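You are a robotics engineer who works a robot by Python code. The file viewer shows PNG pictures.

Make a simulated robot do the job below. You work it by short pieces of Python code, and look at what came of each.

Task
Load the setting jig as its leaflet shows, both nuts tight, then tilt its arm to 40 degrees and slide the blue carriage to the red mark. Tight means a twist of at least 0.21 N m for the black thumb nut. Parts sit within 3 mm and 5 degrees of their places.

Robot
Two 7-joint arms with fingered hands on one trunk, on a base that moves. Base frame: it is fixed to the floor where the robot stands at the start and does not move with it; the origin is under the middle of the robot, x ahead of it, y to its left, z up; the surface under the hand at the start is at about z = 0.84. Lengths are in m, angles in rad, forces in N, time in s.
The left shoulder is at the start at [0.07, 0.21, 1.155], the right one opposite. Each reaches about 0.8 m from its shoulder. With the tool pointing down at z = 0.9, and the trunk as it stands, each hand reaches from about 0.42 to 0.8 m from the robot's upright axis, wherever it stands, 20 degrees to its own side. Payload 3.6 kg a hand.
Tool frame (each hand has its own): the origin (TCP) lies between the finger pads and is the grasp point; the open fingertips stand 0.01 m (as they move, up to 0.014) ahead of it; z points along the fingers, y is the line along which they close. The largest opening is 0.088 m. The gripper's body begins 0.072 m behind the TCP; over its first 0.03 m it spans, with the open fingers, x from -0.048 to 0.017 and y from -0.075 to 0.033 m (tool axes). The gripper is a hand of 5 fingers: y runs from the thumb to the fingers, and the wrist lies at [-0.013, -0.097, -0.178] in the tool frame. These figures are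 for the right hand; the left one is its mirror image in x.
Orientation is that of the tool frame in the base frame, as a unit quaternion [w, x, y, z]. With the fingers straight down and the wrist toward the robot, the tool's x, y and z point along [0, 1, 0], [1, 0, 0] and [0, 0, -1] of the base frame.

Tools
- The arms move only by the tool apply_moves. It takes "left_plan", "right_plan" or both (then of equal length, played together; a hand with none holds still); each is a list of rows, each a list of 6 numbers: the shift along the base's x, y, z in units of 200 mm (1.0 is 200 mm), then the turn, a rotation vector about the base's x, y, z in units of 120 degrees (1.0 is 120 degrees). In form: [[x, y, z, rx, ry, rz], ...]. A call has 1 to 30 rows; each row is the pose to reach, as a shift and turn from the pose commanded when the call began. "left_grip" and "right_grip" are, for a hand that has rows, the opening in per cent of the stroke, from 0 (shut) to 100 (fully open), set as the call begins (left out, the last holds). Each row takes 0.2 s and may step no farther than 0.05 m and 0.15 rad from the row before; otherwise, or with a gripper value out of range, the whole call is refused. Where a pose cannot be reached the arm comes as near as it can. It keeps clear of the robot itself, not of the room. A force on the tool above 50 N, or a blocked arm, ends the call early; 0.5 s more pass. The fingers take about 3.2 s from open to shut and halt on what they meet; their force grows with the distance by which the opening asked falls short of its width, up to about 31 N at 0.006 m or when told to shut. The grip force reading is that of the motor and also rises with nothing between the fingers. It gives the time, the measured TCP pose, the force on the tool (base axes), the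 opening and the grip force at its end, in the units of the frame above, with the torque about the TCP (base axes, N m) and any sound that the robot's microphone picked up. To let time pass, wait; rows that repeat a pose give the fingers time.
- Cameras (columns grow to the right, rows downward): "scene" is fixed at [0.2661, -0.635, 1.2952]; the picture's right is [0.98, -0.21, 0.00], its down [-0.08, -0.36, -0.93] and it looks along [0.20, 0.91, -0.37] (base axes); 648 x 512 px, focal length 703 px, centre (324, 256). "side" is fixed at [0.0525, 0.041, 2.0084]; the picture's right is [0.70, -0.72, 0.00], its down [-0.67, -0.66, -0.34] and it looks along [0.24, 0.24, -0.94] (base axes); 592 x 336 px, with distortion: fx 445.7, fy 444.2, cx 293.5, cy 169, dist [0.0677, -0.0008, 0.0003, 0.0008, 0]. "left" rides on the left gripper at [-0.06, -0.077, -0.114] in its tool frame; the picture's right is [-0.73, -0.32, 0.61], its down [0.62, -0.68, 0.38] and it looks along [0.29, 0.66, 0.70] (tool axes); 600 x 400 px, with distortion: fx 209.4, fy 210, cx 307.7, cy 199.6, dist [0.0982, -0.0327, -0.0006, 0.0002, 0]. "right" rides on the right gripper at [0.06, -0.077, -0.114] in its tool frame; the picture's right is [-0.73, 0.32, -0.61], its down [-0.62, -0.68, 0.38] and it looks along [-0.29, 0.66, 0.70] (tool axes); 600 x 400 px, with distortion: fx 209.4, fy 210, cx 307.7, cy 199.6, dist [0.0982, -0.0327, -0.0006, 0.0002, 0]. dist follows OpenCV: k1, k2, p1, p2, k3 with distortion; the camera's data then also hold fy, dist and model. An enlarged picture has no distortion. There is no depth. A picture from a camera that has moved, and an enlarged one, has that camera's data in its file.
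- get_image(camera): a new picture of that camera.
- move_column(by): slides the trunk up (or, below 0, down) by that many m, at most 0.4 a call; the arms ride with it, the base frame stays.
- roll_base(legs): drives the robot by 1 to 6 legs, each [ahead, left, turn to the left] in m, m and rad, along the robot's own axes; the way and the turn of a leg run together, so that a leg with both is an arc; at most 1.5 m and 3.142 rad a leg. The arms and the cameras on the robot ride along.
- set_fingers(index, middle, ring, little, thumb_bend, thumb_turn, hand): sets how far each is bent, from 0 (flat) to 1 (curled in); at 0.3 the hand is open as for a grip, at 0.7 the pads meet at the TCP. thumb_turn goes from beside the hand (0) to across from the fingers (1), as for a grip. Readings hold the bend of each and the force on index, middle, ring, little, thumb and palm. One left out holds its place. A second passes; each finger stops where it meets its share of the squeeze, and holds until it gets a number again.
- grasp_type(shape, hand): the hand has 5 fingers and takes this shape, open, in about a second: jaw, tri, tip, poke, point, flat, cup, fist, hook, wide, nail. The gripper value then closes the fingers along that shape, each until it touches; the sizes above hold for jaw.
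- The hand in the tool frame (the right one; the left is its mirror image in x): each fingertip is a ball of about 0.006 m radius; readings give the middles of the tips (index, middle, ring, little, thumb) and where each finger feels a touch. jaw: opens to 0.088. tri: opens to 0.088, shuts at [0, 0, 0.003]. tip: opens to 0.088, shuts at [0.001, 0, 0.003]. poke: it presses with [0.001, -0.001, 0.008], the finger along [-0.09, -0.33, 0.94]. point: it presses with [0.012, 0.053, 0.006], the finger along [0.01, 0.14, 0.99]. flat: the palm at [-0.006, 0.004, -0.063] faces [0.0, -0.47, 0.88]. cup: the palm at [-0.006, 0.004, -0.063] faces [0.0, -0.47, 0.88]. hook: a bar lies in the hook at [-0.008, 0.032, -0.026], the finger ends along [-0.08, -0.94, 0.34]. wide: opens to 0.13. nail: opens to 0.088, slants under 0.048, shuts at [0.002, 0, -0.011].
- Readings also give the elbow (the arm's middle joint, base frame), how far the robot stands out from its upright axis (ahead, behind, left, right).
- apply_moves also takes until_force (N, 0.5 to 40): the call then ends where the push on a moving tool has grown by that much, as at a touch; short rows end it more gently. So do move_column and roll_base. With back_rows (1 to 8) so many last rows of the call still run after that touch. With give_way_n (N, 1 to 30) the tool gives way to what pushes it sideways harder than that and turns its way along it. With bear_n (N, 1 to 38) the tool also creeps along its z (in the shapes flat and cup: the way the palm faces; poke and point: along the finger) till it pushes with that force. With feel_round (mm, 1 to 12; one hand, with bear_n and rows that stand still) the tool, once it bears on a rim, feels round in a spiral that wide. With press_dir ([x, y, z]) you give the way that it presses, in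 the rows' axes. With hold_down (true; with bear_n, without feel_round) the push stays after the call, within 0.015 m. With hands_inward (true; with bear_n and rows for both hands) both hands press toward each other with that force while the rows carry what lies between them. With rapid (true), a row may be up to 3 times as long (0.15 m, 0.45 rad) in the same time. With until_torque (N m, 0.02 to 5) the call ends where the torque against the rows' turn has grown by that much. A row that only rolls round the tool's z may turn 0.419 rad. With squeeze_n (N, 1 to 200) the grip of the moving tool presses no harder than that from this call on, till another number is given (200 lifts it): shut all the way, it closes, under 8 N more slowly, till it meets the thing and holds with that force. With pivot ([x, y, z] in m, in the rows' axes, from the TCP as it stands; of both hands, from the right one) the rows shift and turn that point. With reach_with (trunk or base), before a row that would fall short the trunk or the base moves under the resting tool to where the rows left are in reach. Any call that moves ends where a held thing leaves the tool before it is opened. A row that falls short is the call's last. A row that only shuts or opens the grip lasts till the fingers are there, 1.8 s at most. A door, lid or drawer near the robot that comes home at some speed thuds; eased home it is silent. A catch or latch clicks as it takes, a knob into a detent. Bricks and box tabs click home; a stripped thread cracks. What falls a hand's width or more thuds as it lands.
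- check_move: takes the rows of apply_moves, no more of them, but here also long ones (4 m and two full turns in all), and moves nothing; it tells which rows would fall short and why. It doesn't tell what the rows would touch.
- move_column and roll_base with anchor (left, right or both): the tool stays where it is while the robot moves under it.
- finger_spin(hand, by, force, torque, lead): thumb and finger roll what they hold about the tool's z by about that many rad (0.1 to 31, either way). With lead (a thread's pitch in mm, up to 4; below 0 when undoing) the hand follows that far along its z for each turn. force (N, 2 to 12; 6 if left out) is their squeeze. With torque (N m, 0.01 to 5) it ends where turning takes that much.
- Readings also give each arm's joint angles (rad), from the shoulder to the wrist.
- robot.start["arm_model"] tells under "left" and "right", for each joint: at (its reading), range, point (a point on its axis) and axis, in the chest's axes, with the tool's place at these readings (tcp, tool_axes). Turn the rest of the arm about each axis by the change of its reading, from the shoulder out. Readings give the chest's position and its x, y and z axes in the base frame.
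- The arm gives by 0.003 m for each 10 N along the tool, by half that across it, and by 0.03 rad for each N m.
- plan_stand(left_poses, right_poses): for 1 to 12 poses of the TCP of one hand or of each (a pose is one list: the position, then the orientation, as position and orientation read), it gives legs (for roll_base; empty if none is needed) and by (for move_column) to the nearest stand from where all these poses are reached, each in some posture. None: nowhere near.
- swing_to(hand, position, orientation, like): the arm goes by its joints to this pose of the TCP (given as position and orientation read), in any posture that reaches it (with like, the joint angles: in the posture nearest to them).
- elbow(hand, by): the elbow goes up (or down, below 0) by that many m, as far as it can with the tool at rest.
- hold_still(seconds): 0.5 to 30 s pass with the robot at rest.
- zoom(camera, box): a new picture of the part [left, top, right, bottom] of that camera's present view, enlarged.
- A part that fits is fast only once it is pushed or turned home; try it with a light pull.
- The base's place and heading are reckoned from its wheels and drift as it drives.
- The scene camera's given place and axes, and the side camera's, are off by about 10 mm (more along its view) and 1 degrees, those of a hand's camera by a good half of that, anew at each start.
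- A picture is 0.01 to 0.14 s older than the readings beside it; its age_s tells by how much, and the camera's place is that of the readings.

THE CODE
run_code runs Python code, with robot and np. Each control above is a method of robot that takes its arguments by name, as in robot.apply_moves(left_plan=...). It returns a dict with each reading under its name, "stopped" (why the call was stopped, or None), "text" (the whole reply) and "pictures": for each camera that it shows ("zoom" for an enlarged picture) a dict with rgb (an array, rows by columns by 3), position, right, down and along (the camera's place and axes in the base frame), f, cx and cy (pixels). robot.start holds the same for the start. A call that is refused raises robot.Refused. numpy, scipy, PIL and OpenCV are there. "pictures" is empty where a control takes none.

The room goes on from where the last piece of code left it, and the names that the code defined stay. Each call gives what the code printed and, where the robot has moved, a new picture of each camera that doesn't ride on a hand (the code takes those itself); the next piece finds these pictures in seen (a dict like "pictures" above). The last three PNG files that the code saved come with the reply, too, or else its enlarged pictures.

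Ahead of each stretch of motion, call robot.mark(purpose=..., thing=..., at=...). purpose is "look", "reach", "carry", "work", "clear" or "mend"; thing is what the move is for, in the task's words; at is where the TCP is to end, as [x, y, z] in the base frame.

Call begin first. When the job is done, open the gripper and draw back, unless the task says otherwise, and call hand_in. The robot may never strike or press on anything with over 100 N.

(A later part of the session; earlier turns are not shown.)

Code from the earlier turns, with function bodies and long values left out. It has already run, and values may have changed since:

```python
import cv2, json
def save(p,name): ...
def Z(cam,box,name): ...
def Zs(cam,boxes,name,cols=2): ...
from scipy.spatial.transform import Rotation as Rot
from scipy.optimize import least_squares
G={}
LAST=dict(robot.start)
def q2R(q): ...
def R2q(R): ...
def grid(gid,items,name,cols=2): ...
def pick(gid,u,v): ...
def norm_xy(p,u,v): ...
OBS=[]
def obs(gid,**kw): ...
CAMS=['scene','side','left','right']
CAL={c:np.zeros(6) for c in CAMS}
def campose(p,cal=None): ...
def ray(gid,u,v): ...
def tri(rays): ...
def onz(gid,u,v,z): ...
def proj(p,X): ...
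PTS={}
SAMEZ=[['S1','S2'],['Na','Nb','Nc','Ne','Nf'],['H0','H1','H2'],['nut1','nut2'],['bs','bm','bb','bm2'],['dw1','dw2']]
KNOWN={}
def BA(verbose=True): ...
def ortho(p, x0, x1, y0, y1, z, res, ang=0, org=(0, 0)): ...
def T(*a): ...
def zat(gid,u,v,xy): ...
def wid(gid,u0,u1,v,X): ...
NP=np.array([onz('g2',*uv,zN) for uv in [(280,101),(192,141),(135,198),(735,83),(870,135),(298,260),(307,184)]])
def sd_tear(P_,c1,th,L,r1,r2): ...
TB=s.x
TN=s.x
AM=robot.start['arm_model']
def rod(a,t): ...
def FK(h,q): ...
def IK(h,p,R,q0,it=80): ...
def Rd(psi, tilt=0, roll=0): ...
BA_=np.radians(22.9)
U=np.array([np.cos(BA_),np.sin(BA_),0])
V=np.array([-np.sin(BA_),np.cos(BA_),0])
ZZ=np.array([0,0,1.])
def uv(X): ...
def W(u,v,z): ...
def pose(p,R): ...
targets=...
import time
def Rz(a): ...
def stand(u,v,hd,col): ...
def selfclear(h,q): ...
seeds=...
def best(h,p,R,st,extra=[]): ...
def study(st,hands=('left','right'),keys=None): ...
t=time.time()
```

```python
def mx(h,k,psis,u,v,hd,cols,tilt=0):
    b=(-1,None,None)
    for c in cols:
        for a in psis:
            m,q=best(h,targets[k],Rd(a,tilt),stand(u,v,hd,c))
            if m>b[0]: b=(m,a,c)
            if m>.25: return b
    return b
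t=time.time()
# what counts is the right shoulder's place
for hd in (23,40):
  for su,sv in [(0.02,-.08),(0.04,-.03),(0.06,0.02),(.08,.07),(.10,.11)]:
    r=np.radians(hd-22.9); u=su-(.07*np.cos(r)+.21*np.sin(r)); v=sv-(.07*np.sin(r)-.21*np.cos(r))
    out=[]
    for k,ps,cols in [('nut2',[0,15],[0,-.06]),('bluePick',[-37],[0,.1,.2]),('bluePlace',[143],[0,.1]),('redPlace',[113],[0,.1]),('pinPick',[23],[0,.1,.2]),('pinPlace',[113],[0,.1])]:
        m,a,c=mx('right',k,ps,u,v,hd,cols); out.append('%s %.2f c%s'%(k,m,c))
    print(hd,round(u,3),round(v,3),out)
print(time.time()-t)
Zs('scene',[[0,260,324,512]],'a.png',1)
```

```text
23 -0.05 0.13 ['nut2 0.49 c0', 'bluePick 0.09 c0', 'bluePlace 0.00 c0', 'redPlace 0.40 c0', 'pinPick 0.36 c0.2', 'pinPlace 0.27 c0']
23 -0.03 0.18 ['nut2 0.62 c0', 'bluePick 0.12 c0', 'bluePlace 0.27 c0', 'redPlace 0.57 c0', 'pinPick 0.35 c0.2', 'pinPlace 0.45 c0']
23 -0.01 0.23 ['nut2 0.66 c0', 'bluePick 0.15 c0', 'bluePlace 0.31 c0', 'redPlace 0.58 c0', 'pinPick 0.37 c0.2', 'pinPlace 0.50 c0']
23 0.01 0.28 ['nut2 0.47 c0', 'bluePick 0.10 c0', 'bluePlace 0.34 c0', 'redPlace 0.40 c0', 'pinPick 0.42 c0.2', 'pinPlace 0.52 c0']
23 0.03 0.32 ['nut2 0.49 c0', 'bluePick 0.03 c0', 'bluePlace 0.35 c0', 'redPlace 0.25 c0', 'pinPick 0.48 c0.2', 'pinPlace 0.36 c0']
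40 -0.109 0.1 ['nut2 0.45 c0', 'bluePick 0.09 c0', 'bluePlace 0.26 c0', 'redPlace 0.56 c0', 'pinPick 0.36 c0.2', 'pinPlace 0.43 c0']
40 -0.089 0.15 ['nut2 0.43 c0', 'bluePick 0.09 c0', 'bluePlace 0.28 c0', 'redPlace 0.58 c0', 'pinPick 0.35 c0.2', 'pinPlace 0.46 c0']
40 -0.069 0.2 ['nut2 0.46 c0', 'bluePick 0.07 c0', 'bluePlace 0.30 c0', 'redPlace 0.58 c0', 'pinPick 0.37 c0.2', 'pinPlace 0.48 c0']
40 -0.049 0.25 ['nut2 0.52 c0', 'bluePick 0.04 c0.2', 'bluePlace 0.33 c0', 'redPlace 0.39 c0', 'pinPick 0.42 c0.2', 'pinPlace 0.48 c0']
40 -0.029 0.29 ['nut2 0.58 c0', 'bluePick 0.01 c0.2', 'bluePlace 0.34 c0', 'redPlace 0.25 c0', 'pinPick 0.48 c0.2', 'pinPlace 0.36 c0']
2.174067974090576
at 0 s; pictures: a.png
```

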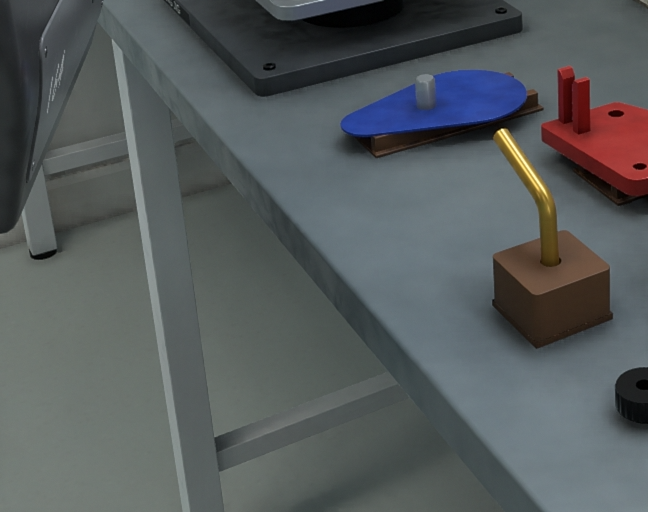

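```python
def onu(gid,a,b,u):
    o,d=ray(gid,a,b); return uv(o+d*(u-o@U)/(d@U))
print('tip',uv(T(('g7',455,402),('g7',1066,647))[0]))
for u in (.395,.405,.415,.425):
    print(u,'TL',onu('g7',240,572,u),'BR',onu('g7',467,329,u),'edge',onu('g7',440,50,u))
print('handle end',onu('g7',108,686,.373),onz('g7',108,686,1.0225),uv(onz('g7',108,686,1.0225)),uv(onz('g7',262,748,1.0225)))
print('col',[uv(onz('g7',a,b,.897)) for a,b in [(1138,194),(1231,182),(1101,167)]])
for k in PTS: print(k,uv(PTS[k]))
Zs('scene',[[100,0,300,190]],'a.png',1)
```

```text
tip [0.3732 0.4108 1.0225]
0.395 TL [0.395  0.6092 1.1481] BR [0.395  0.4593 1.0305] edge [0.395  0.4594 1.1082]
0.405 TL [0.405  0.6271 1.1221] BR [0.405  0.4879 1.0238] edge [0.405  0.488  1.1034]
0.415 TL [0.415 0.645 1.096] BR [0.415  0.5165 1.0171] edge [0.415  0.5166 1.0987]
0.425 TL [0.425 0.663 1.07 ] BR [0.425  0.5451 1.0104] edge [0.425  0.5452 1.0939]
handle end [0.373  0.7154 1.0273] [0.0653 0.808  1.0225] [0.3745 0.7189 1.0225] [0.3734 0.6442 1.0225]
col [array([0.4002, 0.5404, 0.897 ]), array([0.4286, 0.5362, 0.897 ]), array([0.4003, 0.5736, 0.897 ])]
H0 [0.4689 0.0463 0.8643]
H1 [ 0.498  -0.0254  0.8643]
H2 [ 0.4401 -0.0256  0.8642]
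Na [0.3453 0.4002 0.9072]
Nb [0.345  0.3346 0.9071]
Nc [0.4126 0.4076 0.9071]
Ne [0.4478 0.3387 0.9072]
Nf [0.4804 0.3672 0.9072]
PT [0.3265 0.3761 0.9348]
S1 [0.3443 0.2966 0.9603]
S2 [0.4022 0.2964 0.9603]
bb [ 0.5798 -0.3696  0.8761]
blk [ 0.3294 -0.1012  0.8725]
bm [ 0.5795 -0.3177  0.876 ]
bm2 [ 0.5798 -0.4215  0.8761]
bs [ 0.5794 -0.2697  0.8761]
cyl [ 0.4293 -0.1177  0.9113]
dial [ 0.7268 -0.3352  0.8975]
dw1 [ 0.4447 -0.2483  0.9188]
dw2 [ 0.4449 -0.3121  0.9188]
knob [0.3738 0.149  0.8762]
nut1 [ 0.3235 -0.2028  0.8552]
nut2 [ 0.6809 -0.2154  0.8552]
scrF [0.5029 0.2739 0.8577]
at 0 s; pictures: a.png
```

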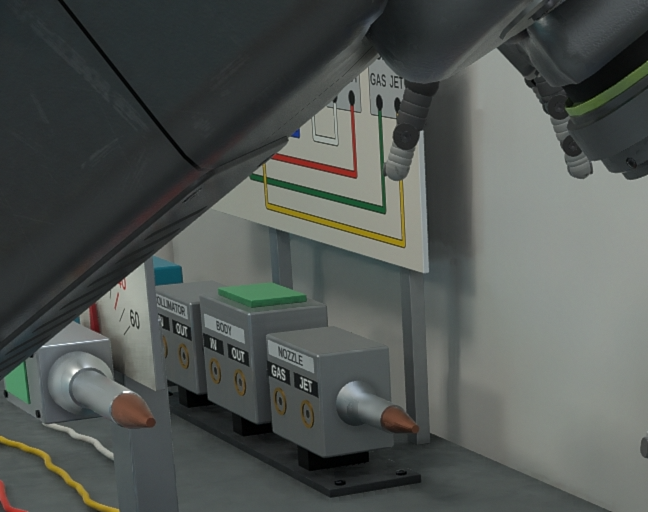

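```python
def simpath(h,q,st,wps,n=8):
    c,Rc=st; out=[]
    for (p0,a0),(p1,a1) in zip(wps[:-1],wps[1:]):
        worst=(9,0,9)
        for s in np.linspace(0,1,n+1)[1:]:
            q,e,m=IK(h,Rc.T@(np.array(p0)*(1-s)+np.array(p1)*s-c),Rc.T@Rd(a0+(a1-a0)*s),q,30)
            worst=(min(worst[0],m),max(worst[1],e),min(worst[2],selfclear(h,q)))
        out.append((np.round(worst,3),np.round(q,2),np.round(uv(c+Rc@FK(h,q)[3][3]),2)))
    return out
for s_ in [(-.04,.18,23,0),(-.04,.18,23,.06),(-.035,.21,20,0.03),(-.03,.22,23,0.03)]:
    st=stand(*s_); p0=st[0]+st[1]@np.array(AM['right']['tcp'])
    for a in (-25,-37):
        print(s_,a)
        for o in simpath('right',AM['right']['at'],st,[(p0,s_[2]),(targets['bluePick'],a),(W(.45,.2,1.0),a+150),(targets['bluePlace'],a+180)]): print('  ',*o)
    print('nut2',mx('right','nut2',[0,15],*s_[:3],[0,-.06]))
```

```text
(-0.04, 0.18, 23, 0) -25
   [0.12  0.    0.046] [ 2.   -0.09 -2.33  1.96  1.46 -1.29  2.8 ] [0.31 0.02 1.26]
   [0.132 0.    0.06 ] [ 1.61  0.44 -1.56  1.51  2.05 -1.13 -0.8 ] [ 0.32 -0.13  1.17]
   [0.115 0.    0.038] [ 1.47 -0.23 -1.64  0.82  2.16 -1.3  -1.37] [0.32 0.07 1.12]
(-0.04, 0.18, 23, 0) -37
   [0.126 0.    0.038] [ 2.02 -0.15 -2.36  1.88  1.65 -1.29  2.88] [0.31 0.04 1.27]
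   [0.132 0.    0.049] [ 1.6   0.48 -1.54  1.62  1.9  -1.04 -0.51] [ 0.31 -0.15  1.16]
   [0.253 0.    0.049] [ 1.44 -0.13 -1.58  1.01  2.02 -1.16 -1.09] [0.33 0.04 1.11]
nut2 (np.float64(0.4644764546211822), 0, 0)
(-0.04, 0.18, 23, 0.06) -25
   [0.061 0.    0.052] [ 1.78 -0.09 -2.36  1.87  1.3  -1.35  2.84] [0.33 0.02 1.26]
   [0.076 0.    0.066] [ 1.47  0.43 -1.55  1.5   1.95 -1.08 -0.83] [ 0.32 -0.13  1.19]
   [0.133 0.    0.031] [ 1.34 -0.27 -1.63  0.71  2.07 -1.28 -1.46] [0.31 0.08 1.15]
(-0.04, 0.18, 23, 0.06) -37
   [0.072 0.    0.045] [ 1.8  -0.14 -2.38  1.78  1.48 -1.34  2.93] [0.33 0.03 1.26]
   [0.077 0.    0.056] [ 1.46  0.48 -1.54  1.61  1.79 -0.98 -0.54] [ 0.31 -0.15  1.19]
   [0.244 0.    0.043] [ 1.3  -0.16 -1.58  0.93  1.93 -1.13 -1.17] [0.32 0.05 1.14]
nut2 (np.float64(0.4644764546211822), 0, 0)
(-0.035, 0.21, 20, 0.03) -25
   [0.085 0.    0.054] [ 1.89 -0.05 -2.35  1.97  1.32 -1.33  2.82] [0.32 0.02 1.26]
   [0.099 0.    0.068] [ 1.55  0.45 -1.56  1.52  2.03 -1.12 -0.87] [ 0.31 -0.13  1.18]
   [0.142 0.    0.041] [ 1.41 -0.2  -1.66  0.89  2.13 -1.27 -1.4 ] [0.32 0.07 1.14]
(-0.035, 0.21, 20, 0.03) -37
   [0.097 0.    0.045] [ 1.91 -0.11 -2.37  1.89  1.5  -1.32  2.91] [0.32 0.03 1.26]
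   [0.101 0.    0.058] [ 1.53  0.5  -1.54  1.62  1.88 -1.03 -0.59] [ 0.3  -0.14  1.17]
   [0.272 0.    0.05 ] [ 1.38 -0.1  -1.6   1.06  1.98 -1.14 -1.13] [0.32 0.04 1.13]
nut2 (np.float64(0.3671058273943291), 0, -0.06)
(-0.03, 0.22, 23, 0.03) -25
   [0.073 0.    0.06 ] [ 1.89  0.02 -2.38  2.05  1.28 -1.34  2.88] [0.34 0.02 1.26]
   [0.079 0.    0.076] [ 1.55  0.56 -1.56  1.62  2.02 -1.11 -0.84] [ 0.31 -0.13  1.18]
   [0.194 0.    0.057] [ 1.42 -0.06 -1.66  1.07  2.11 -1.22 -1.33] [0.34 0.05 1.14]
(-0.03, 0.22, 23, 0.03) -37
   [0.036 0.    0.051] [ 1.91 -0.04 -2.39  1.97  1.47 -1.32  2.97] [0.33 0.04 1.27]
   [0.087 0.    0.066] [ 1.53  0.61 -1.54  1.72  1.87 -1.01 -0.56] [ 0.31 -0.14  1.18]
   [0.308 0.    0.065] [ 1.38  0.02 -1.6   1.21  1.95 -1.11 -1.06] [0.34 0.03 1.12]
nut2 (np.float64(0.4001773068256682), 0, 0)
at 0 s; pictures: none, as the robot has not moved
```

```python
def upd(r,h=None,show=True):
    for k,v in r.items():
        if k!='pictures': LAST[k]=v
    if show:
        print('stopped:',r.get('stopped'),'t',r.get('time'))
        for hh in ([h] if h else ['left','right']):
            R=q2R(LAST[hh+'_orientation'])
            print(hh,'p',LAST[hh+'_position'],'uv',uv(np.array(LAST[hh+'_position'])),'psi %.1f'%np.degrees(np.arctan2(R[1,1],R[0,1])),'z',np.round(R[:,2],3),'F',LAST[hh+'_contact_force'],'T',LAST[hh+'_wrist_torque'],'gap',LAST[hh+'_finger_gap'],'ff',LAST[hh+'_finger forces'])
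    return r
robot.mark(purpose='reach',thing='blue plate',at=[0.2863,0.2827,0.866])
r=upd(robot.roll_base(legs=[[-0.0775,0.180,0.40]])); print(r['text'])
```

```text
stopped: None t 2.4
left p [0.0812, 0.6946, 1.1847] uv [0.3451 0.6083 1.1847] psi 22.8 z [-0.001 -0.002 -1.   ] F [-0.8, 0.1, -0.5] T [0.04, 0.0, -0.04] gap 0.0877 ff [0.1, 0.1, 0.0, 0.0, 0.0, 0.0]
right p [0.3002, 0.3289, 1.1351] uv [0.4045 0.1862 1.1351] psi 22.7 z [-0.002  0.001 -1.   ] F [-0.4, 0.1, -0.9] T [0.0, -0.03, -0.01] gap 0.0877 ff [0.1, 0.0, 0.2, 0.0, 0.0, 0.1]
time: 2.4
left_position: [0.0812, 0.6946, 1.1847]
left_orientation: [0.0, 0.553, 0.833, -0.001]
left_contact_force: [-0.8, 0.1, -0.5]
left_wrist_torque: [0.04, 0.0, -0.04]
left_finger_gap: 0.0877
left_finger_force: 0.1
left_shape: jaw
left_bend: [0.3, 0.3, 0.3, 0.3, 0.3, 0.97]
left_finger forces: [0.1, 0.1, 0.0, 0.0, 0.0, 0.0]
left_fingertips: [[-0.004, 0.0494, 0.0015], [0.0094, 0.0497, 0.0029], [0.0237, 0.0498, -0.0003], [0.0359, 0.0491, -0.0159], [-0.0001, -0.0503, 0.0013]]
left_joint angles: [0.702, 1.974, -0.223, 2.002, 1.883, -1.267, 0.326]
left_elbow: [-0.2887, 0.622, 1.2595]
right_position: [0.3002, 0.3289, 1.1351]
right_orientation: [-0.001, 0.554, 0.833, 0.0]
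right_contact_force: [-0.4, 0.1, -0.9]
right_wrist_torque: [0.0, -0.03, -0.01]
right_finger_gap: 0.0877
right_finger_force: 0.2
right_shape: jaw
right_bend: [0.3, 0.3, 0.3, 0.3, 0.3, 0.97]
right_finger forces: [0.1, 0.0, 0.2, 0.0, 0.0, 0.1]
right_fingertips: [[0.0048, 0.0489, 0.0018], [-0.0089, 0.0506, 0.0025], [-0.0234, 0.05, -0.0001], [-0.0369, 0.0482, -0.0164], [-0.0003, -0.0499, 0.001]]
right_joint angles: [2.265, 0.401, -1.747, 1.997, 1.546, -1.412, 1.593]
right_elbow: [0.2808, -0.0062, 1.3373]
trunk travel left (down, up): [-0.69, 0.25]
robot x, y, heading: [-0.1115, 0.159, 0.397]
stands out: [0.509, 0.267, 0.567, 0.363]
chest position: [-0.1087, 0.1596, 1.1536]
chest axes: [[0.9221, 0.387, -0.0021], [-0.387, 0.9221, -0.0005], [0.0017, 0.0013, 1.0]]
at 2 s; pictures: scene, side
```

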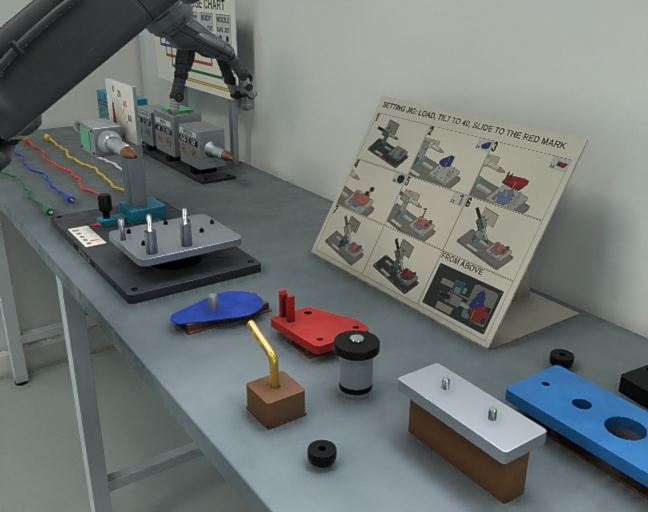

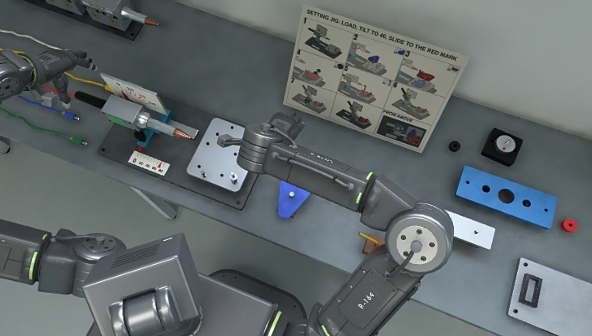

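```python
def zbox(cam,X,half=None,full=None):
    p=full or dict(robot.get_image(camera=cam)['pictures'][cam],cam=cam)
    H,W_=p['rgb'].shape[:2]; u,v=proj(p,X)[0]; hw=half or W_/12; hh=hw*H/W_
    u=min(max(u,hw),W_-hw); v=min(max(v,hh),H-hh); return (cam,[u-hw,v-hh,u+hw,v+hh])
def patches(gid,cam,names,fn,S=240,cols=5,margin=8):
    # small patches of 6x zooms centred on the predicted places; cross ticks mark the prediction
    full=dict(robot.get_image(camera=cam)['pictures'][cam],cam=cam); H,W_=full['rgb'].shape[:2]; ps=[]
    for n in names:
        X=PTS[n]; o,R=campose(full); y=(X-o)@R
        if y[2]<=0 or np.hypot(*y[:2])/y[2]>1.7: continue
        u,v=proj(full,X)[0]
        if not(margin<u<W_-margin and margin<v<H-margin): continue
        b=zbox(cam,X,full=full)[1]; p=dict(robot.zoom(camera=cam,box=[int(round(x)) for x in b])['pictures']['zoom'],cam=cam)
        u,v=proj(p,X)[0]; x0,y0=int(round(u))-S//2,int(round(v))-S//2
        p['rgb']=cv2.warpAffine(p['rgb'],np.float32([[1,0,-x0],[0,1,-y0]]),(S,S)); p['cx']-=x0; p['cy']-=y0; p['name']=n; ps.append(p)
    nr=(len(ps)+cols-1)//cols; im=np.zeros((nr*S,cols*S,3),np.uint8)
    for i,p in enumerate(ps):
        ox,oy=(i%cols)*S,(i//cols)*S; p['off']=(ox,oy); im[oy:oy+S,ox:ox+S]=p['rgb']
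    G[gid]=dict(ps=ps,im=im.copy(),full=full); im=(255*(im/255.)**.7).astype(np.uint8)
    for p in ps:
        ox,oy=p['off']; cv2.putText(im,p['name'],(ox+3,oy+14),0,.5,(255,255,0))
    save(im,fn); return full
grid('g8',[('left',None),('right',None),('side',[70,68,190,136]),('side',[100,125,199,181])],'a.png')
grid('g9',[('scene',[60,70,180,165]),('scene',[425,255,520,335])],'b.png')
patches('r1','right',list(PTS),'c.png');
```

```text
at 2 s; pictures: a.png, b.png, c.png
```

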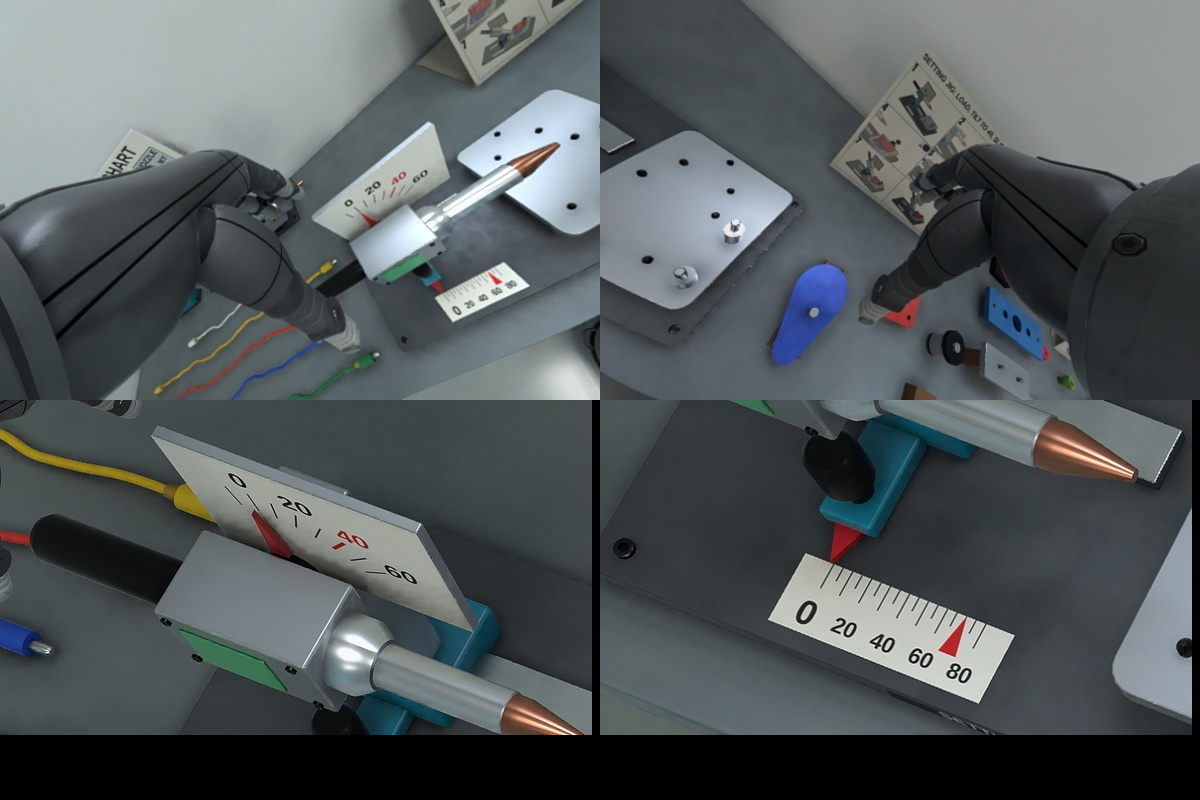

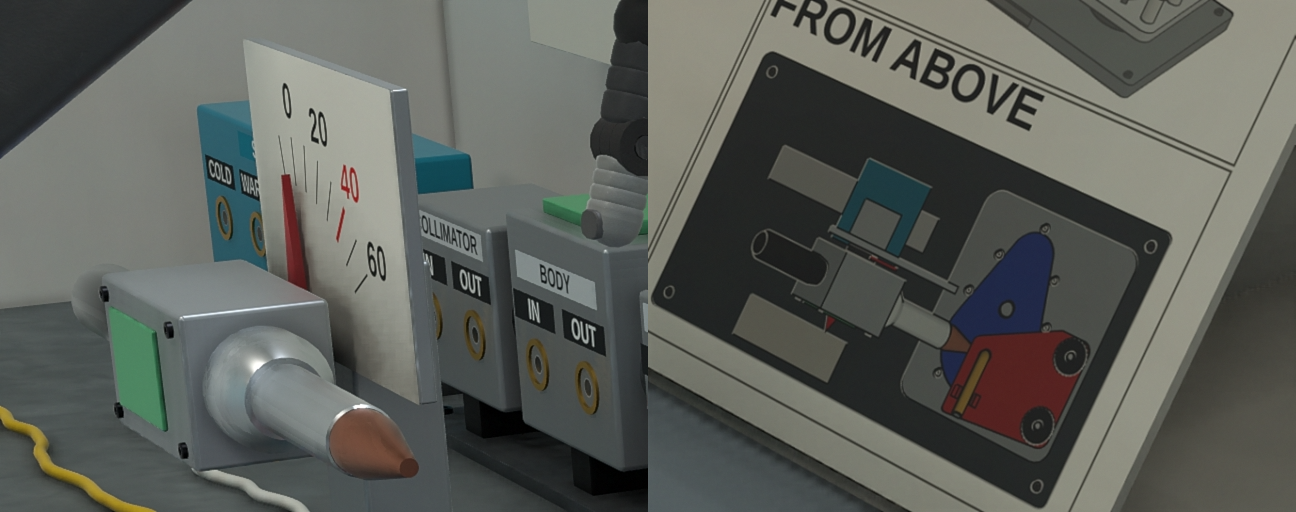

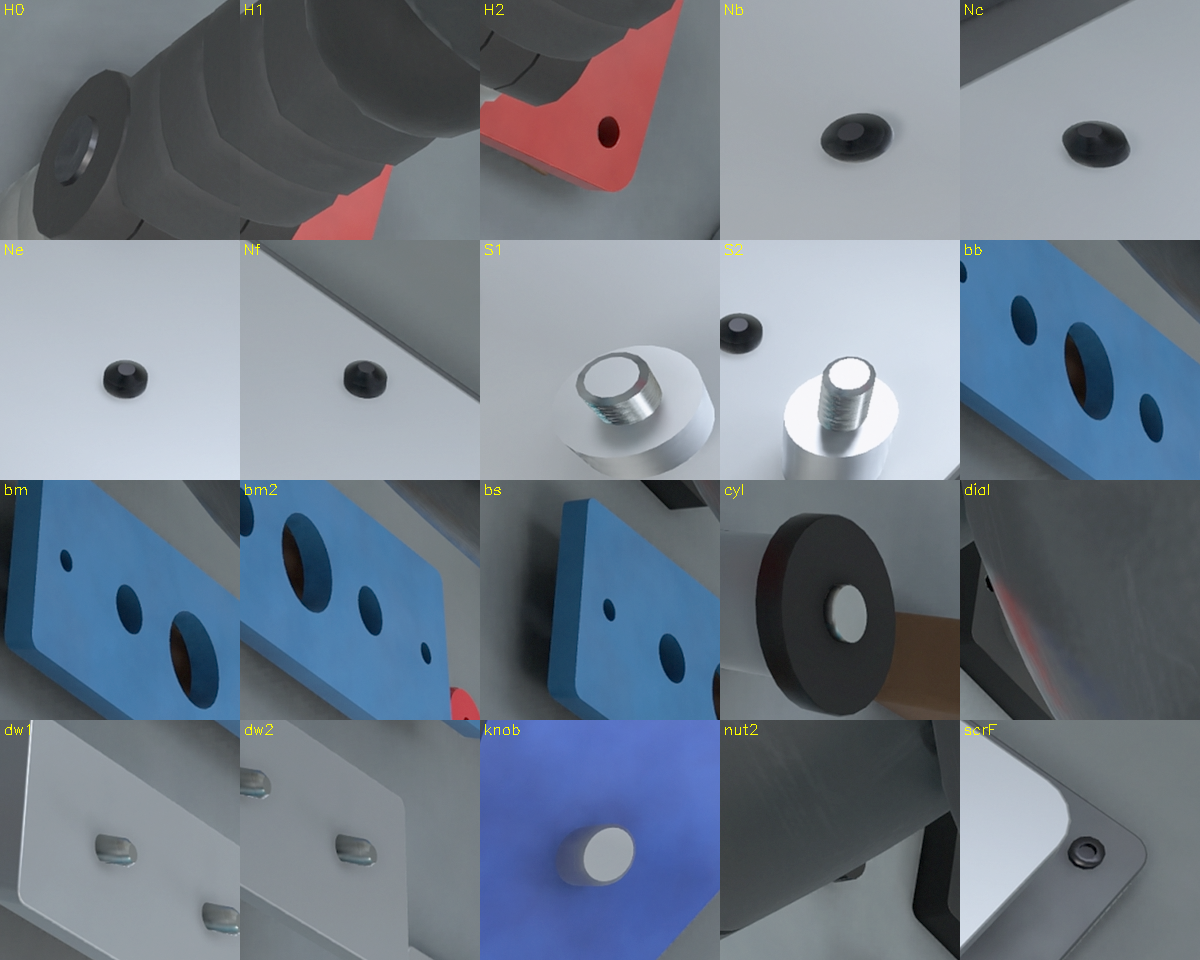

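```python
obs('r1',H2=(608,132),Nb=(850,131),Nc=(1090,131),Ne=(126,368),Nf=(366,368),S1=(611,376),S2=(849,374),bb=(1089,370),bm=(129,609),bm2=(370,610),bs=(609,609),cyl=(849,613),knob=(609,854),scrF=(1087,849))
patches('l1','left',['Na','Nb','Nc','Ne','Nf','PT'],'a.png')
CMD={h:(np.array(LAST[h+'_position']),q2R(LAST[h+'_orientation'])) for h in('left','right')}
def rows_for(h,poses):
    p0,R0=CMD[h]
    return [[float(x) for x in np.r_[(np.array(p)-p0)/.2,Rot.from_matrix(R@R0.T).as_rotvec()/np.radians(120)]] for p,R in poses]
def chk(h,poses): 
    t=robot.check_move(**{h+'_plan':rows_for(h,poses)})['text']; print(t)
kn=PTS['knob']
for a in (-25,-37,-45):
    print(a); chk('right',[([kn[0],kn[1],.93],Rd(a)),([kn[0],kn[1],.863],Rd(a)),([kn[0],kn[1],.93],Rd(a)),(W(.42,.17,.98),Rd(a+60)),(W(.45,.2,.99),Rd(a+120)),(W(.45,.3,.99),Rd(a+180)),(W(.412,.367,.95),Rd(a+180)),(W(.412,.367,.91),Rd(a+180))])
```

```text
-25
every row is in reach
right fingertips at the last pose, as now bent (base frame): [[0.19, 0.513, 0.909], [0.195, 0.526, 0.908], [0.201, 0.539, 0.911], [0.208, 0.55, 0.927], [0.281, 0.476, 0.91]]
-37
every row is in reach
right fingertips at the last pose, as now bent (base frame): [[0.194, 0.522, 0.909], [0.202, 0.534, 0.908], [0.21, 0.545, 0.911], [0.219, 0.554, 0.927], [0.276, 0.467, 0.91]]
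-45
every row is in reach
right fingertips at the last pose, as now bent (base frame): [[0.198, 0.528, 0.909], [0.207, 0.539, 0.908], [0.217, 0.548, 0.911], [0.228, 0.556, 0.927], [0.271, 0.461, 0.91]]
at 2 s; pictures: scene, side, a.png
```

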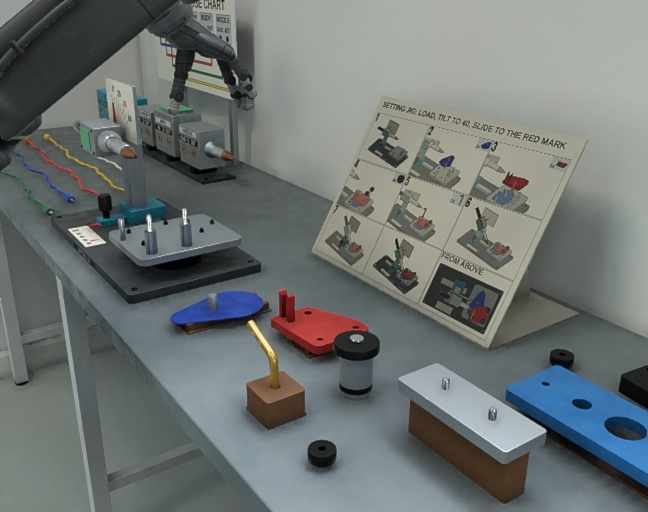

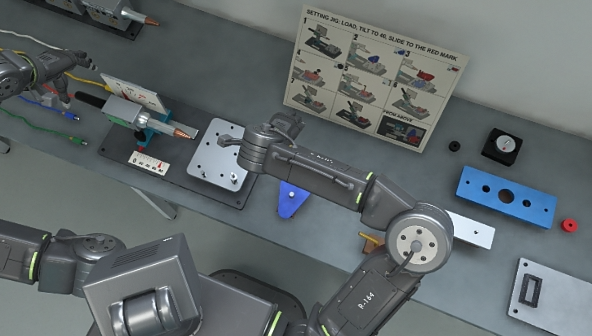

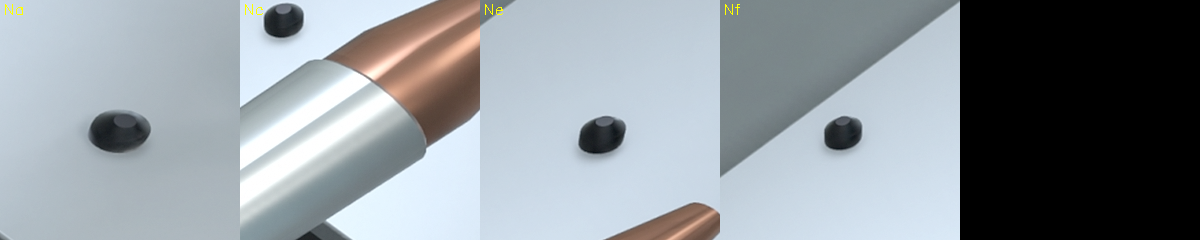

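```python
obs('l1',Na=(125,120),Ne=(604,121),Nf=(843,121))
from scipy.interpolate import PchipInterpolator
def cur(h): return np.array(LAST[h+'_position']),q2R(LAST[h+'_orientation'])
def path(h,wps,step=.04,rstep=.135,minrows=2,smooth=True):
    p0,R0=cur(h); Ps=[p0]+[np.array(w[0],float) for w in wps]; Rs=[R0]+[w[1] for w in wps]
    rv=[Rot.from_matrix(Rs[i+1]@Rs[i].T).as_rotvec() for i in range(len(wps))]
    d=[max(np.linalg.norm(Ps[i+1]-Ps[i])/step,np.linalg.norm(rv[i])/rstep,1e-3) for i in range(len(wps))]
    s=np.r_[0,np.cumsum(d)]; f=PchipInterpolator(s,np.array(Ps))
    n=max(minrows,int(np.ceil(s[-1]+(1 if smooth and s[-1]>1 else 0))))
    while True:
        w=np.ones(n)
        if smooth and n>2: w[0]=.6; w[-1]=.4
        ts=np.cumsum(w)/w.sum()*s[-1]; out=[]
        for t in ts:
            i=min(np.searchsorted(s,t)-1,len(d)-1); i=max(i,0)
            out.append((f(min(t,s[-1])),Rot.from_rotvec(rv[i]*(t-s[i])/d[i]).as_matrix()@Rs[i]))
        pp=np.array([p0]+[o[0] for o in out])
        if np.linalg.norm(np.diff(pp,axis=0),axis=1).max()<.049: return out
        n+=1
def rows_for(h,poses):
    p0,R0=cur(h)
    return [[float(x) for x in np.r_[(np.array(p)-p0)/.2,Rot.from_matrix(R@R0.T).as_rotvec()/np.radians(120)]] for p,R in poses]
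def extra(r):
    for l in r['text'].split('\n'):
        if not l.startswith(('left_','right_','time','trunk','robot x','stands','chest')): print('  |',l)
def go(h,wps,grip=None,step=.04,rstep=.135,minrows=2,hold=0,smooth=True,**kw):
    ps=path(h,wps,step,rstep,minrows,smooth); ps+=[ps[-1]]*hold
    assert len(ps)<=30,len(ps)
    a={h+'_plan':rows_for(h,ps)}
    if grip is not None: a[h+'_grip']=grip
    r=upd(robot.apply_moves(**a,**kw),h); extra(r); print('rows',len(ps),'err mm',np.round((cur(h)[0]-ps[-1][0])*1000,1),'q',LAST[h+'_joint angles'],'chest',LAST['chest position']); return r
r=upd(robot.grasp_type(shape='tri',hand='right'),'right'); print(LAST['right_fingertips'])
r=go('right',[([kn[0],kn[1],.915],Rd(-37))],grip=42); print(LAST['right_fingertips'])
f=patches('r2','right',list(PTS),'a.png'); save(f,'b.png')
```

```text
stopped: None t 3.3
right p [0.3003, 0.3291, 1.136] uv [0.4047 0.1863 1.136 ] psi 22.7 z [ 0.  0. -1.] F [-0.7, -0.3, -0.4] T [-0.01, 0.0, 0.02] gap 0.0866 ff [0.0, 0.1, 0.1, 0.0, 0.0, 0.0]
[[0.0067, 0.0493, 0.0029], [-0.0073, 0.0498, 0.0032], [-0.0203, -0.0062, -0.0447], [-0.0304, -0.0078, -0.0478], [-0.0003, -0.0499, 0.001]]
stopped: None t 6.2
right p [0.2858, 0.2823, 0.9156] uv [0.3731 0.1488 0.9156] psi -37.0 z [-0.005 -0.003 -1.   ] F [-0.2, -1.0, 0.1] T [0.01, 0.0, -0.02] gap 0.0349 ff [0.0, 0.0, 0.1, 0.0, 0.0, 0.0]
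  | right joints allow a turn about the tool's z of: [0.873, -2.094]
rows 9 err mm [-0.5 -0.4  0.6] q [2.084, -0.017, -2.239, 1.97, 1.655, -1.405, 2.831] chest [-0.1087, 0.162, 1.1546]
[[0.007, 0.0242, 0.003], [-0.007, 0.0247, 0.0037], [-0.0217, -0.0064, -0.0472], [-0.0308, -0.0074, -0.0524], [-0.0005, -0.0242, 0.0028]]
at 6 s; pictures: scene, side, a.png, b.png
```

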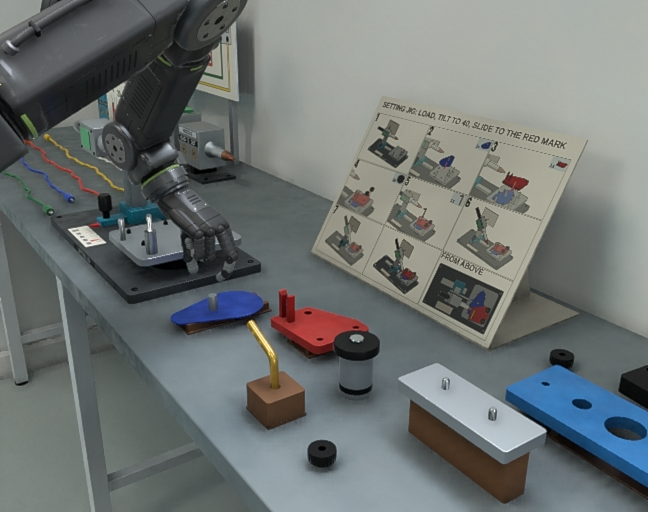

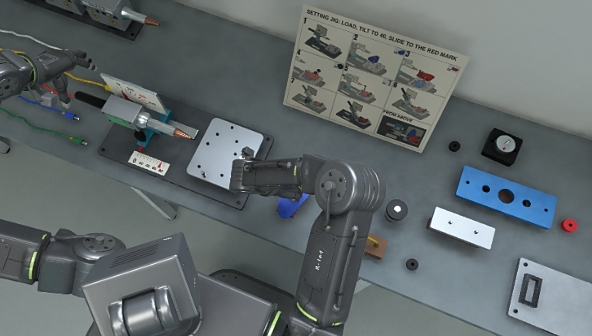

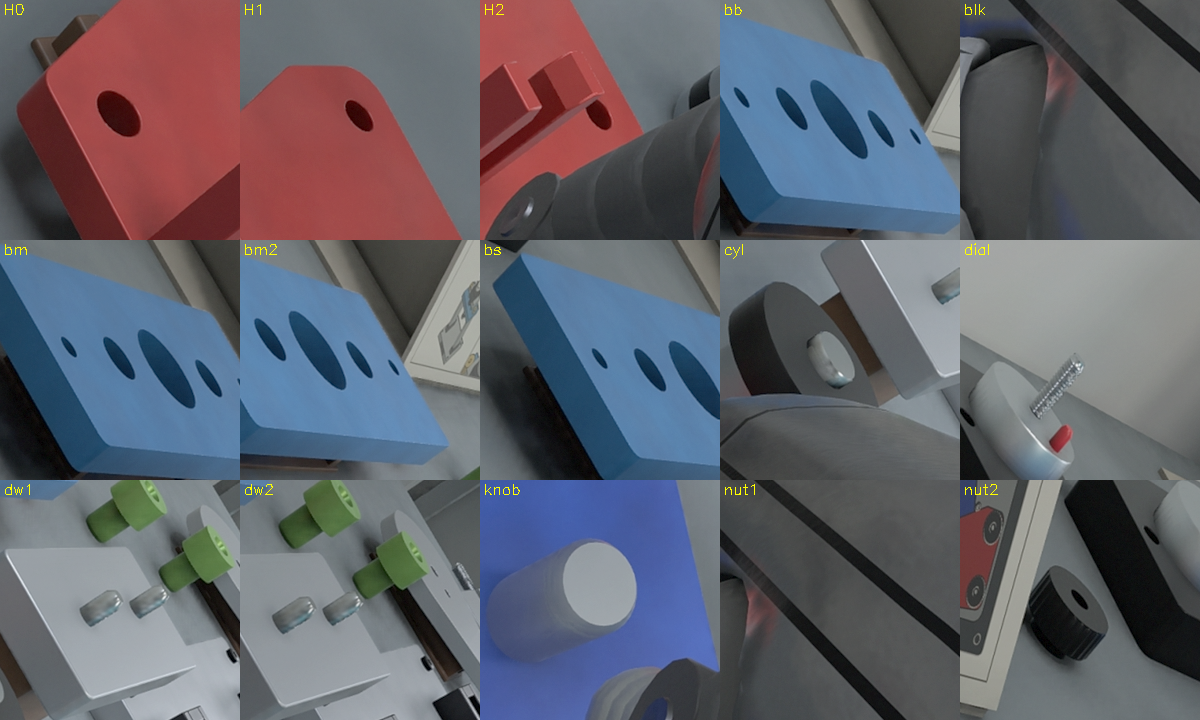

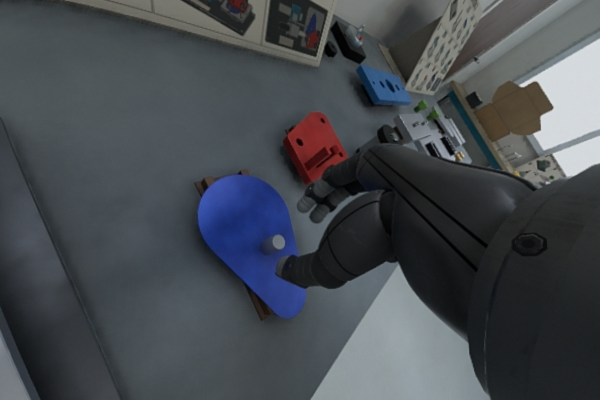

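```python
obs('r2',H0=(119,113),H1=(359,115),bb=(839,119),bm=(119,358),bm2=(359,359),bs=(600,358),dial=(1079,358),knob=(599.5,584),nut2=(1079,599))
import inspect
def BA(verbose=True,show=None):
    names=sorted({o['n'] for o in OBS})
    for n in names:
        if n not in PTS:
            if n in KNOWN: PTS[n]=np.array(KNOWN[n][0]); continue
            rs=[]
            for o in OBS:
                if o['n']==n:
                    c,R=campose(o['p']); d=R@np.r_[o['xy'],1]; rs.append((c,d/np.linalg.norm(d)))
            PTS[n]=tri(rs)[0]
    for o in OBS: o['k']=(o['p']['cam'],tuple(np.round(o['p']['position'],4)))
    keys=sorted({o['k'] for o in OBS if o['p']['cam'] in('left','right')}); old={o['k'] for o in OBS if o['g'] in('g5','g6')}
    x0=np.r_[np.concatenate([CAL[c] for c in CAMS]),np.concatenate([PTS[n] for n in names]),np.zeros(6*len(keys)+3)]
    def un(x):
        return {c:x[6*i:6*i+6] for i,c in enumerate(CAMS)},{n:x[24+3*i:27+3*i] for i,n in enumerate(names)},{k:x[24+3*len(names)+6*i:30+3*len(names)+6*i] for i,k in enumerate(keys)}
    def f(x):
        cal,pts,pn=un(x); r=[]; cache={}
        for o in OBS:
            p=o['p']; k=o['k']
            if k not in cache:
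                cc=dict(cal)
                if k in pn: cc[p['cam']]=cal[p['cam']]+pn[k]
                c,R=campose(p,cc)
                if k in old: c=Rz(x[-1])@c+[x[-3],x[-2],0]; R=Rz(x[-1])@R
                cache[k]=(c,R)
            c,R=cache[k]; y=(pts[o['n']]-c)@R
            r+=list((y[:2]/y[2]-o['xy'])*p['f']/o.get('s',1.0))
        for c in CAMS:
            s=1 if c in('scene','side') else .6
            r+=list(cal[c][:3]/(np.array([.007,.007,.012])*s))+list(cal[c][3:]/(.012*s))
        for k in keys: r+=list(pn[k][:3]/.0003)+list(pn[k][3:]/.001)
        r+=list(x[-3:]/[.004,.004,.008])
        for g in SAMEZ:
            g=[n for n in g if n in pts]
            zs=np.array([pts[n][2] for n in g]); r+=list((zs-zs.mean())/.0002)
        for n,(X,s) in KNOWN.items():
            if n in pts: r+=list((pts[n]-X)/s)
        return np.array(r)
    s=least_squares(f,x0,x_scale=1e-3,loss='soft_l1',f_scale=2)
    cal,pts,pn=un(s.x); CAL.update(cal); PTS.update(pts)
    cov=np.linalg.inv(s.jac.T@s.jac); sd=np.sqrt(np.diag(cov))
    for c in CAMS: print(c,np.round(cal[c][:3]*1000,1),np.round(np.degrees(cal[c][3:]),2))
    print('odo',s.x[-3:])
    for i,n in enumerate(names):
        if n in (show or ['knob','S1','S2','H2','nut1','nut2','blk']): print(n,np.round(pts[n],4),np.round(sd[24+3*i:27+3*i]*1000,1))
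    r=s.fun[:2*len(OBS)].reshape(-1,2); print('rms',np.sqrt((r**2).mean()))
    for o,e in zip(OBS,r):
        if np.linalg.norm(e)>2: print('big',o['g'],o['n'],np.round(e,1))
    for k in keys: print(k[0],np.round(pn[k]*1000,1),end=' ')
    print()
BA()
def tips(h):
    p,R=cur(h); return np.array(LAST[h+'_fingertips'])@R.T+p
def overlay(gid,name,balls=[],lines=[],gamma=.75):
    im=(255*(G[gid]['im']/255.)**gamma).astype(np.uint8)
    for p in G[gid]['ps']:
        ox,oy=p['off']; h,w=p['rgb'].shape[:2]; sub=np.ascontiguousarray(im[oy:oy+h,ox:ox+w]); o,R=campose(p)
        for X,r in balls:
            u,v=proj(p,X)[0]; rr=r*p['f']/((X-o)@R[:,2]); cv2.circle(sub,(int(u*16),int(v*16)),int(max(rr,1)*16),(0,255,0),1,cv2.LINE_AA,4)
        for L in lines: cv2.polylines(sub,[(proj(p,np.array(L))*16).astype(np.int32)],False,(255,255,0),1,cv2.LINE_AA,4)
        im[oy:oy+h,ox:ox+w]=sub
    save(im,name)
X=cur('right')[0]-[0,0,.015]
grid('t1',[zbox('scene',X),zbox('right',X,70)],None); overlay('t1','a.png',[(t,.006) for t in tips('right')[[0,1,4]]]+[(PTS['knob'],.001)])
```

```text
scene [-0.9  0.1 -7.5] [-0.24 -0.77 -0.56]
side [ 8.7  2.8 -3.4] [ 0.09 -0.46 -0.58]
left [-1.5 -5.2 11.3] [-0.12  0.27 -0.11]
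right [0.9 3.1 0.9] [-0.43 -0.16  0.21]
odo [ 0.0002 -0.002  -0.0016]
H2 [0.4186 0.1433 0.8621] [1.  1.2 3.5]
S1 [0.2048 0.4041 0.958 ] [0.7 0.7 3.5]
S2 [0.2583 0.4266 0.958 ] [0.7 0.7 3.5]
blk [0.3457 0.0304 0.8704] [1.2 1.4 3.5]
knob [0.2894 0.2789 0.874 ] [0.6 0.8 3.5]
nut1 [ 0.3798 -0.0656  0.853 ] [1.6 1.6 3.6]
nut2 [0.7149 0.0619 0.8531] [1.7 2.2 3.6]
rms 0.4130518526749615
left [ 0.1 -0.  -0.1  0.2  0.5  0. ] left [-0.1 -0.   0.1 -0.2 -0.4 -0.1] right [-0.1 -0.1  0.1  0.4 -0.6  0.3] right [ 0.   0.  -0.  -0.3  0.2  0.2] right [ 0.1  0.1 -0.1 -0.2  0.4 -0.5]
at 6 s; pictures: a.png
```

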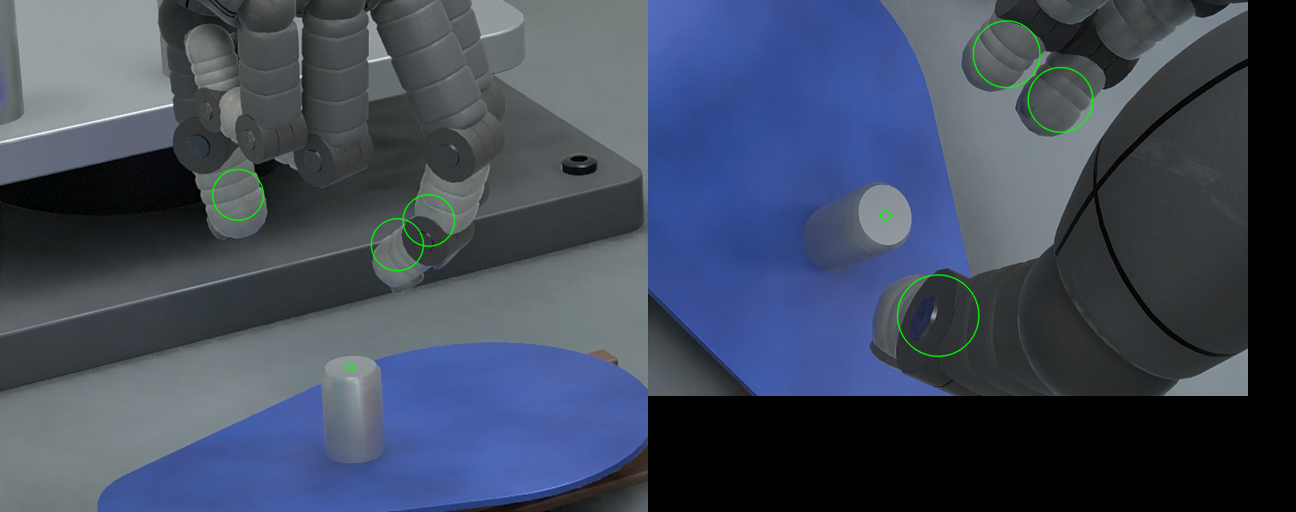

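```python
tp=tips('right')
KNOWN.update(t1i=(tp[0],.0003),t1m=(tp[1],.0003),t1t=(tp[4],.0003))
n0=len(OBS); obs('t1',t1t=(238,210),t1m=[(399,262),(1050,104)],t1i=(996,59))
for o in OBS[n0:]: o['s']=4
BA()
overlay('t1','a.png',[(t,.006) for t in tips('right')[[0,1,4]]]+[(PTS['knob'],.001)])
def fitblue():
    global TB,TN,NP
    zN=PTS['Ne'][2]
    NP=np.array([onz('g2',*a,zN) for a in [(280,101),(192,141),(135,198),(735,83),(870,135),(298,260),(307,184)]])
    zb=zat('g1',289,746,PTS['knob'])[2]
    BO=np.array([onz('g2',u,v,zb-.0005) for u,v in cblue[::3]])[:,:2]
    TB=least_squares(lambda x:sd_tear(BO,x[:2],*x[2:]),TB).x
    TN=least_squares(lambda x:sd_tear(NP[:,:2],x[:2],x[2],*TB[3:])-x[3],TN).x
    print(zb,TB,np.degrees(TB[2]),TN,np.degrees(TN[2]),np.linalg.norm(PTS['knob'][:2]-TB[:2]))
im=G['g2']['im'].astype(int); m=((im[...,2]-im[...,0])>60).astype(np.uint8); m[:335]=0; m[:,592:]=0
cblue=max(cv2.findContours(m,cv2.RETR_EXTERNAL,cv2.CHAIN_APPROX_NONE)[0],key=len)[:,0]
fitblue(); print(zat('g1',139,270,PTS['PT']))
```

```text
scene [-1.1 -3.3 -6.9] [-0.23 -0.79 -0.57]
side [ 8.4  2.  -5. ] [ 0.12 -0.46 -0.6 ]
left [-3.  -6.5  9. ] [-0.12  0.24 -0.13]
right [ 2.7  1.9 -1.4] [-0.4  -0.16  0.21]
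odo [ 0.     -0.0014 -0.0016]
H2 [0.4183 0.1441 0.8658] [0.7 0.9 0.7]
S1 [0.2048 0.4042 0.9617] [0.6 0.6 0.7]
S2 [0.2581 0.4267 0.9617] [0.6 0.6 0.7]
blk [0.3456 0.0313 0.8741] [1.  1.1 0.8]
knob [0.2893 0.2794 0.8777] [0.4 0.5 0.6]
nut1 [ 0.3797 -0.0646  0.8568] [1.3 1.2 0.8]
nut2 [0.7143 0.0628 0.8569] [1.5 1.8 0.8]
rms 0.41333829998762833
left [ 0.1 -0.  -0.1  0.2  0.5 -0. ] left [-0.1 -0.   0.1 -0.2 -0.4 -0. ] right [-0.1 -0.1  0.2  0.5 -0.6  0.4] right [ 0.1  0.  -0.1 -0.3  0.2  0.2] right [ 0.1  0.1 -0.1 -0.3  0.3 -0.5] 
0.8558451357586334 [0.3186 0.2921 3.5449 0.076  0.0439 0.0198] 203.108547150819 [0.2106 0.4845 0.3964 0.0046] 22.71325279637105 0.03200133651877275
[0.1574 0.4713 0.8999]
at 6 s; pictures: a.png
```

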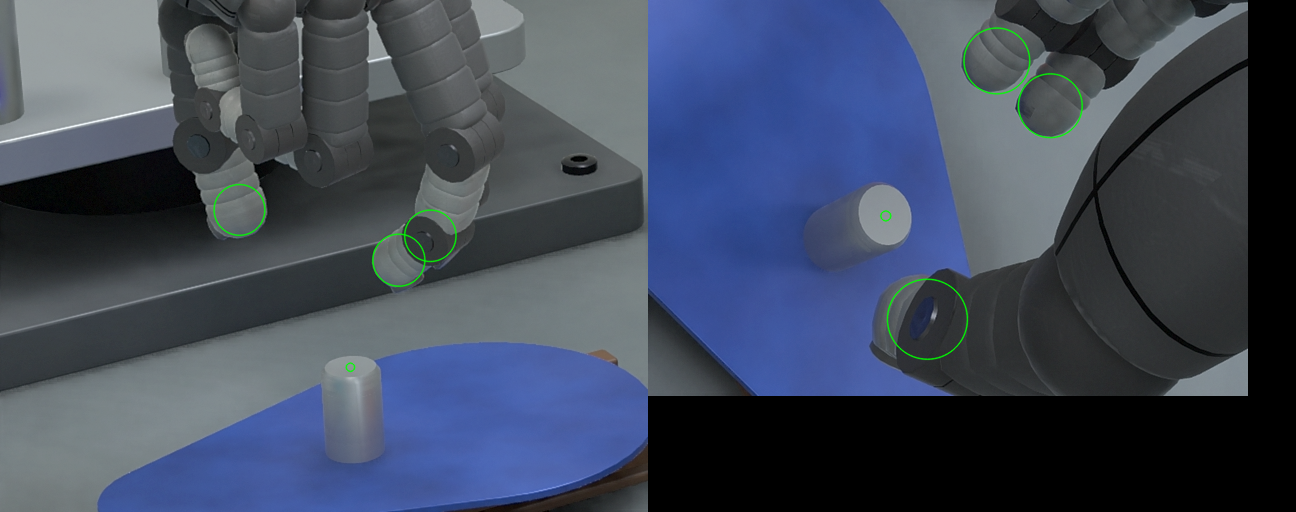

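```python
kn=PTS['knob'].copy(); R=Rd(-37); pg=np.r_[kn[:2],.8705]-R[:,1]*.001
robot.mark(purpose='reach',thing='blue plate',at=pg.tolist())
r=go('right',[(pg+[0,0,.025],R),(pg,R)],grip=30,step=.018)
r=upd(robot.apply_moves(right_plan=[[0]*6]*2,right_grip=0,squeeze_n=14),'right'); extra(r); print(LAST['right_fingertips'],LAST['right_finger_force'])
X=cur('right')[0]
grid('t2',[zbox('scene',X),zbox('right',X,130)],'a.png');
```

```text
stopped: None t 7.6
right p [0.2893, 0.2785, 0.8697] uv [0.3749 0.144  0.8697] psi -37.0 z [ 0.007  0.004 -1.   ] F [0.7, 0.4, -0.2] T [-0.01, 0.0, -0.03] gap 0.0266 ff [0.0, 0.1, 0.0, 0.1, 0.0, 0.0]
  | right joints allow a turn about the tool's z of: [0.698, -2.269]
rows 4 err mm [ 0.8 -1.5 -0.8] q [1.95, -0.028, -2.283, 1.941, 1.529, -1.407, 2.904] chest [-0.1099, 0.1609, 1.1559]
stopped: None t 9.6
right p [0.2894, 0.2785, 0.8696] uv [0.375  0.1439 0.8696] psi -37.0 z [ 0.005  0.003 -1.   ] F [-0.4, 0.1, 0.1] T [-0.02, 0.0, -0.02] gap 0.0081 ff [5.7, 5.8, 0.0, 0.0, 8.3, 0.0]
  | right joints allow a turn about the tool's z of: [0.698, -2.269]
[[0.0085, 0.0098, 0.0027], [-0.0079, 0.007, 0.0031], [-0.0211, -0.0057, -0.0518], [-0.0308, -0.0058, -0.0563], [0.0007, -0.0093, 0.0024]] 10.5
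at 10 s; pictures: scene, side, a.png
```

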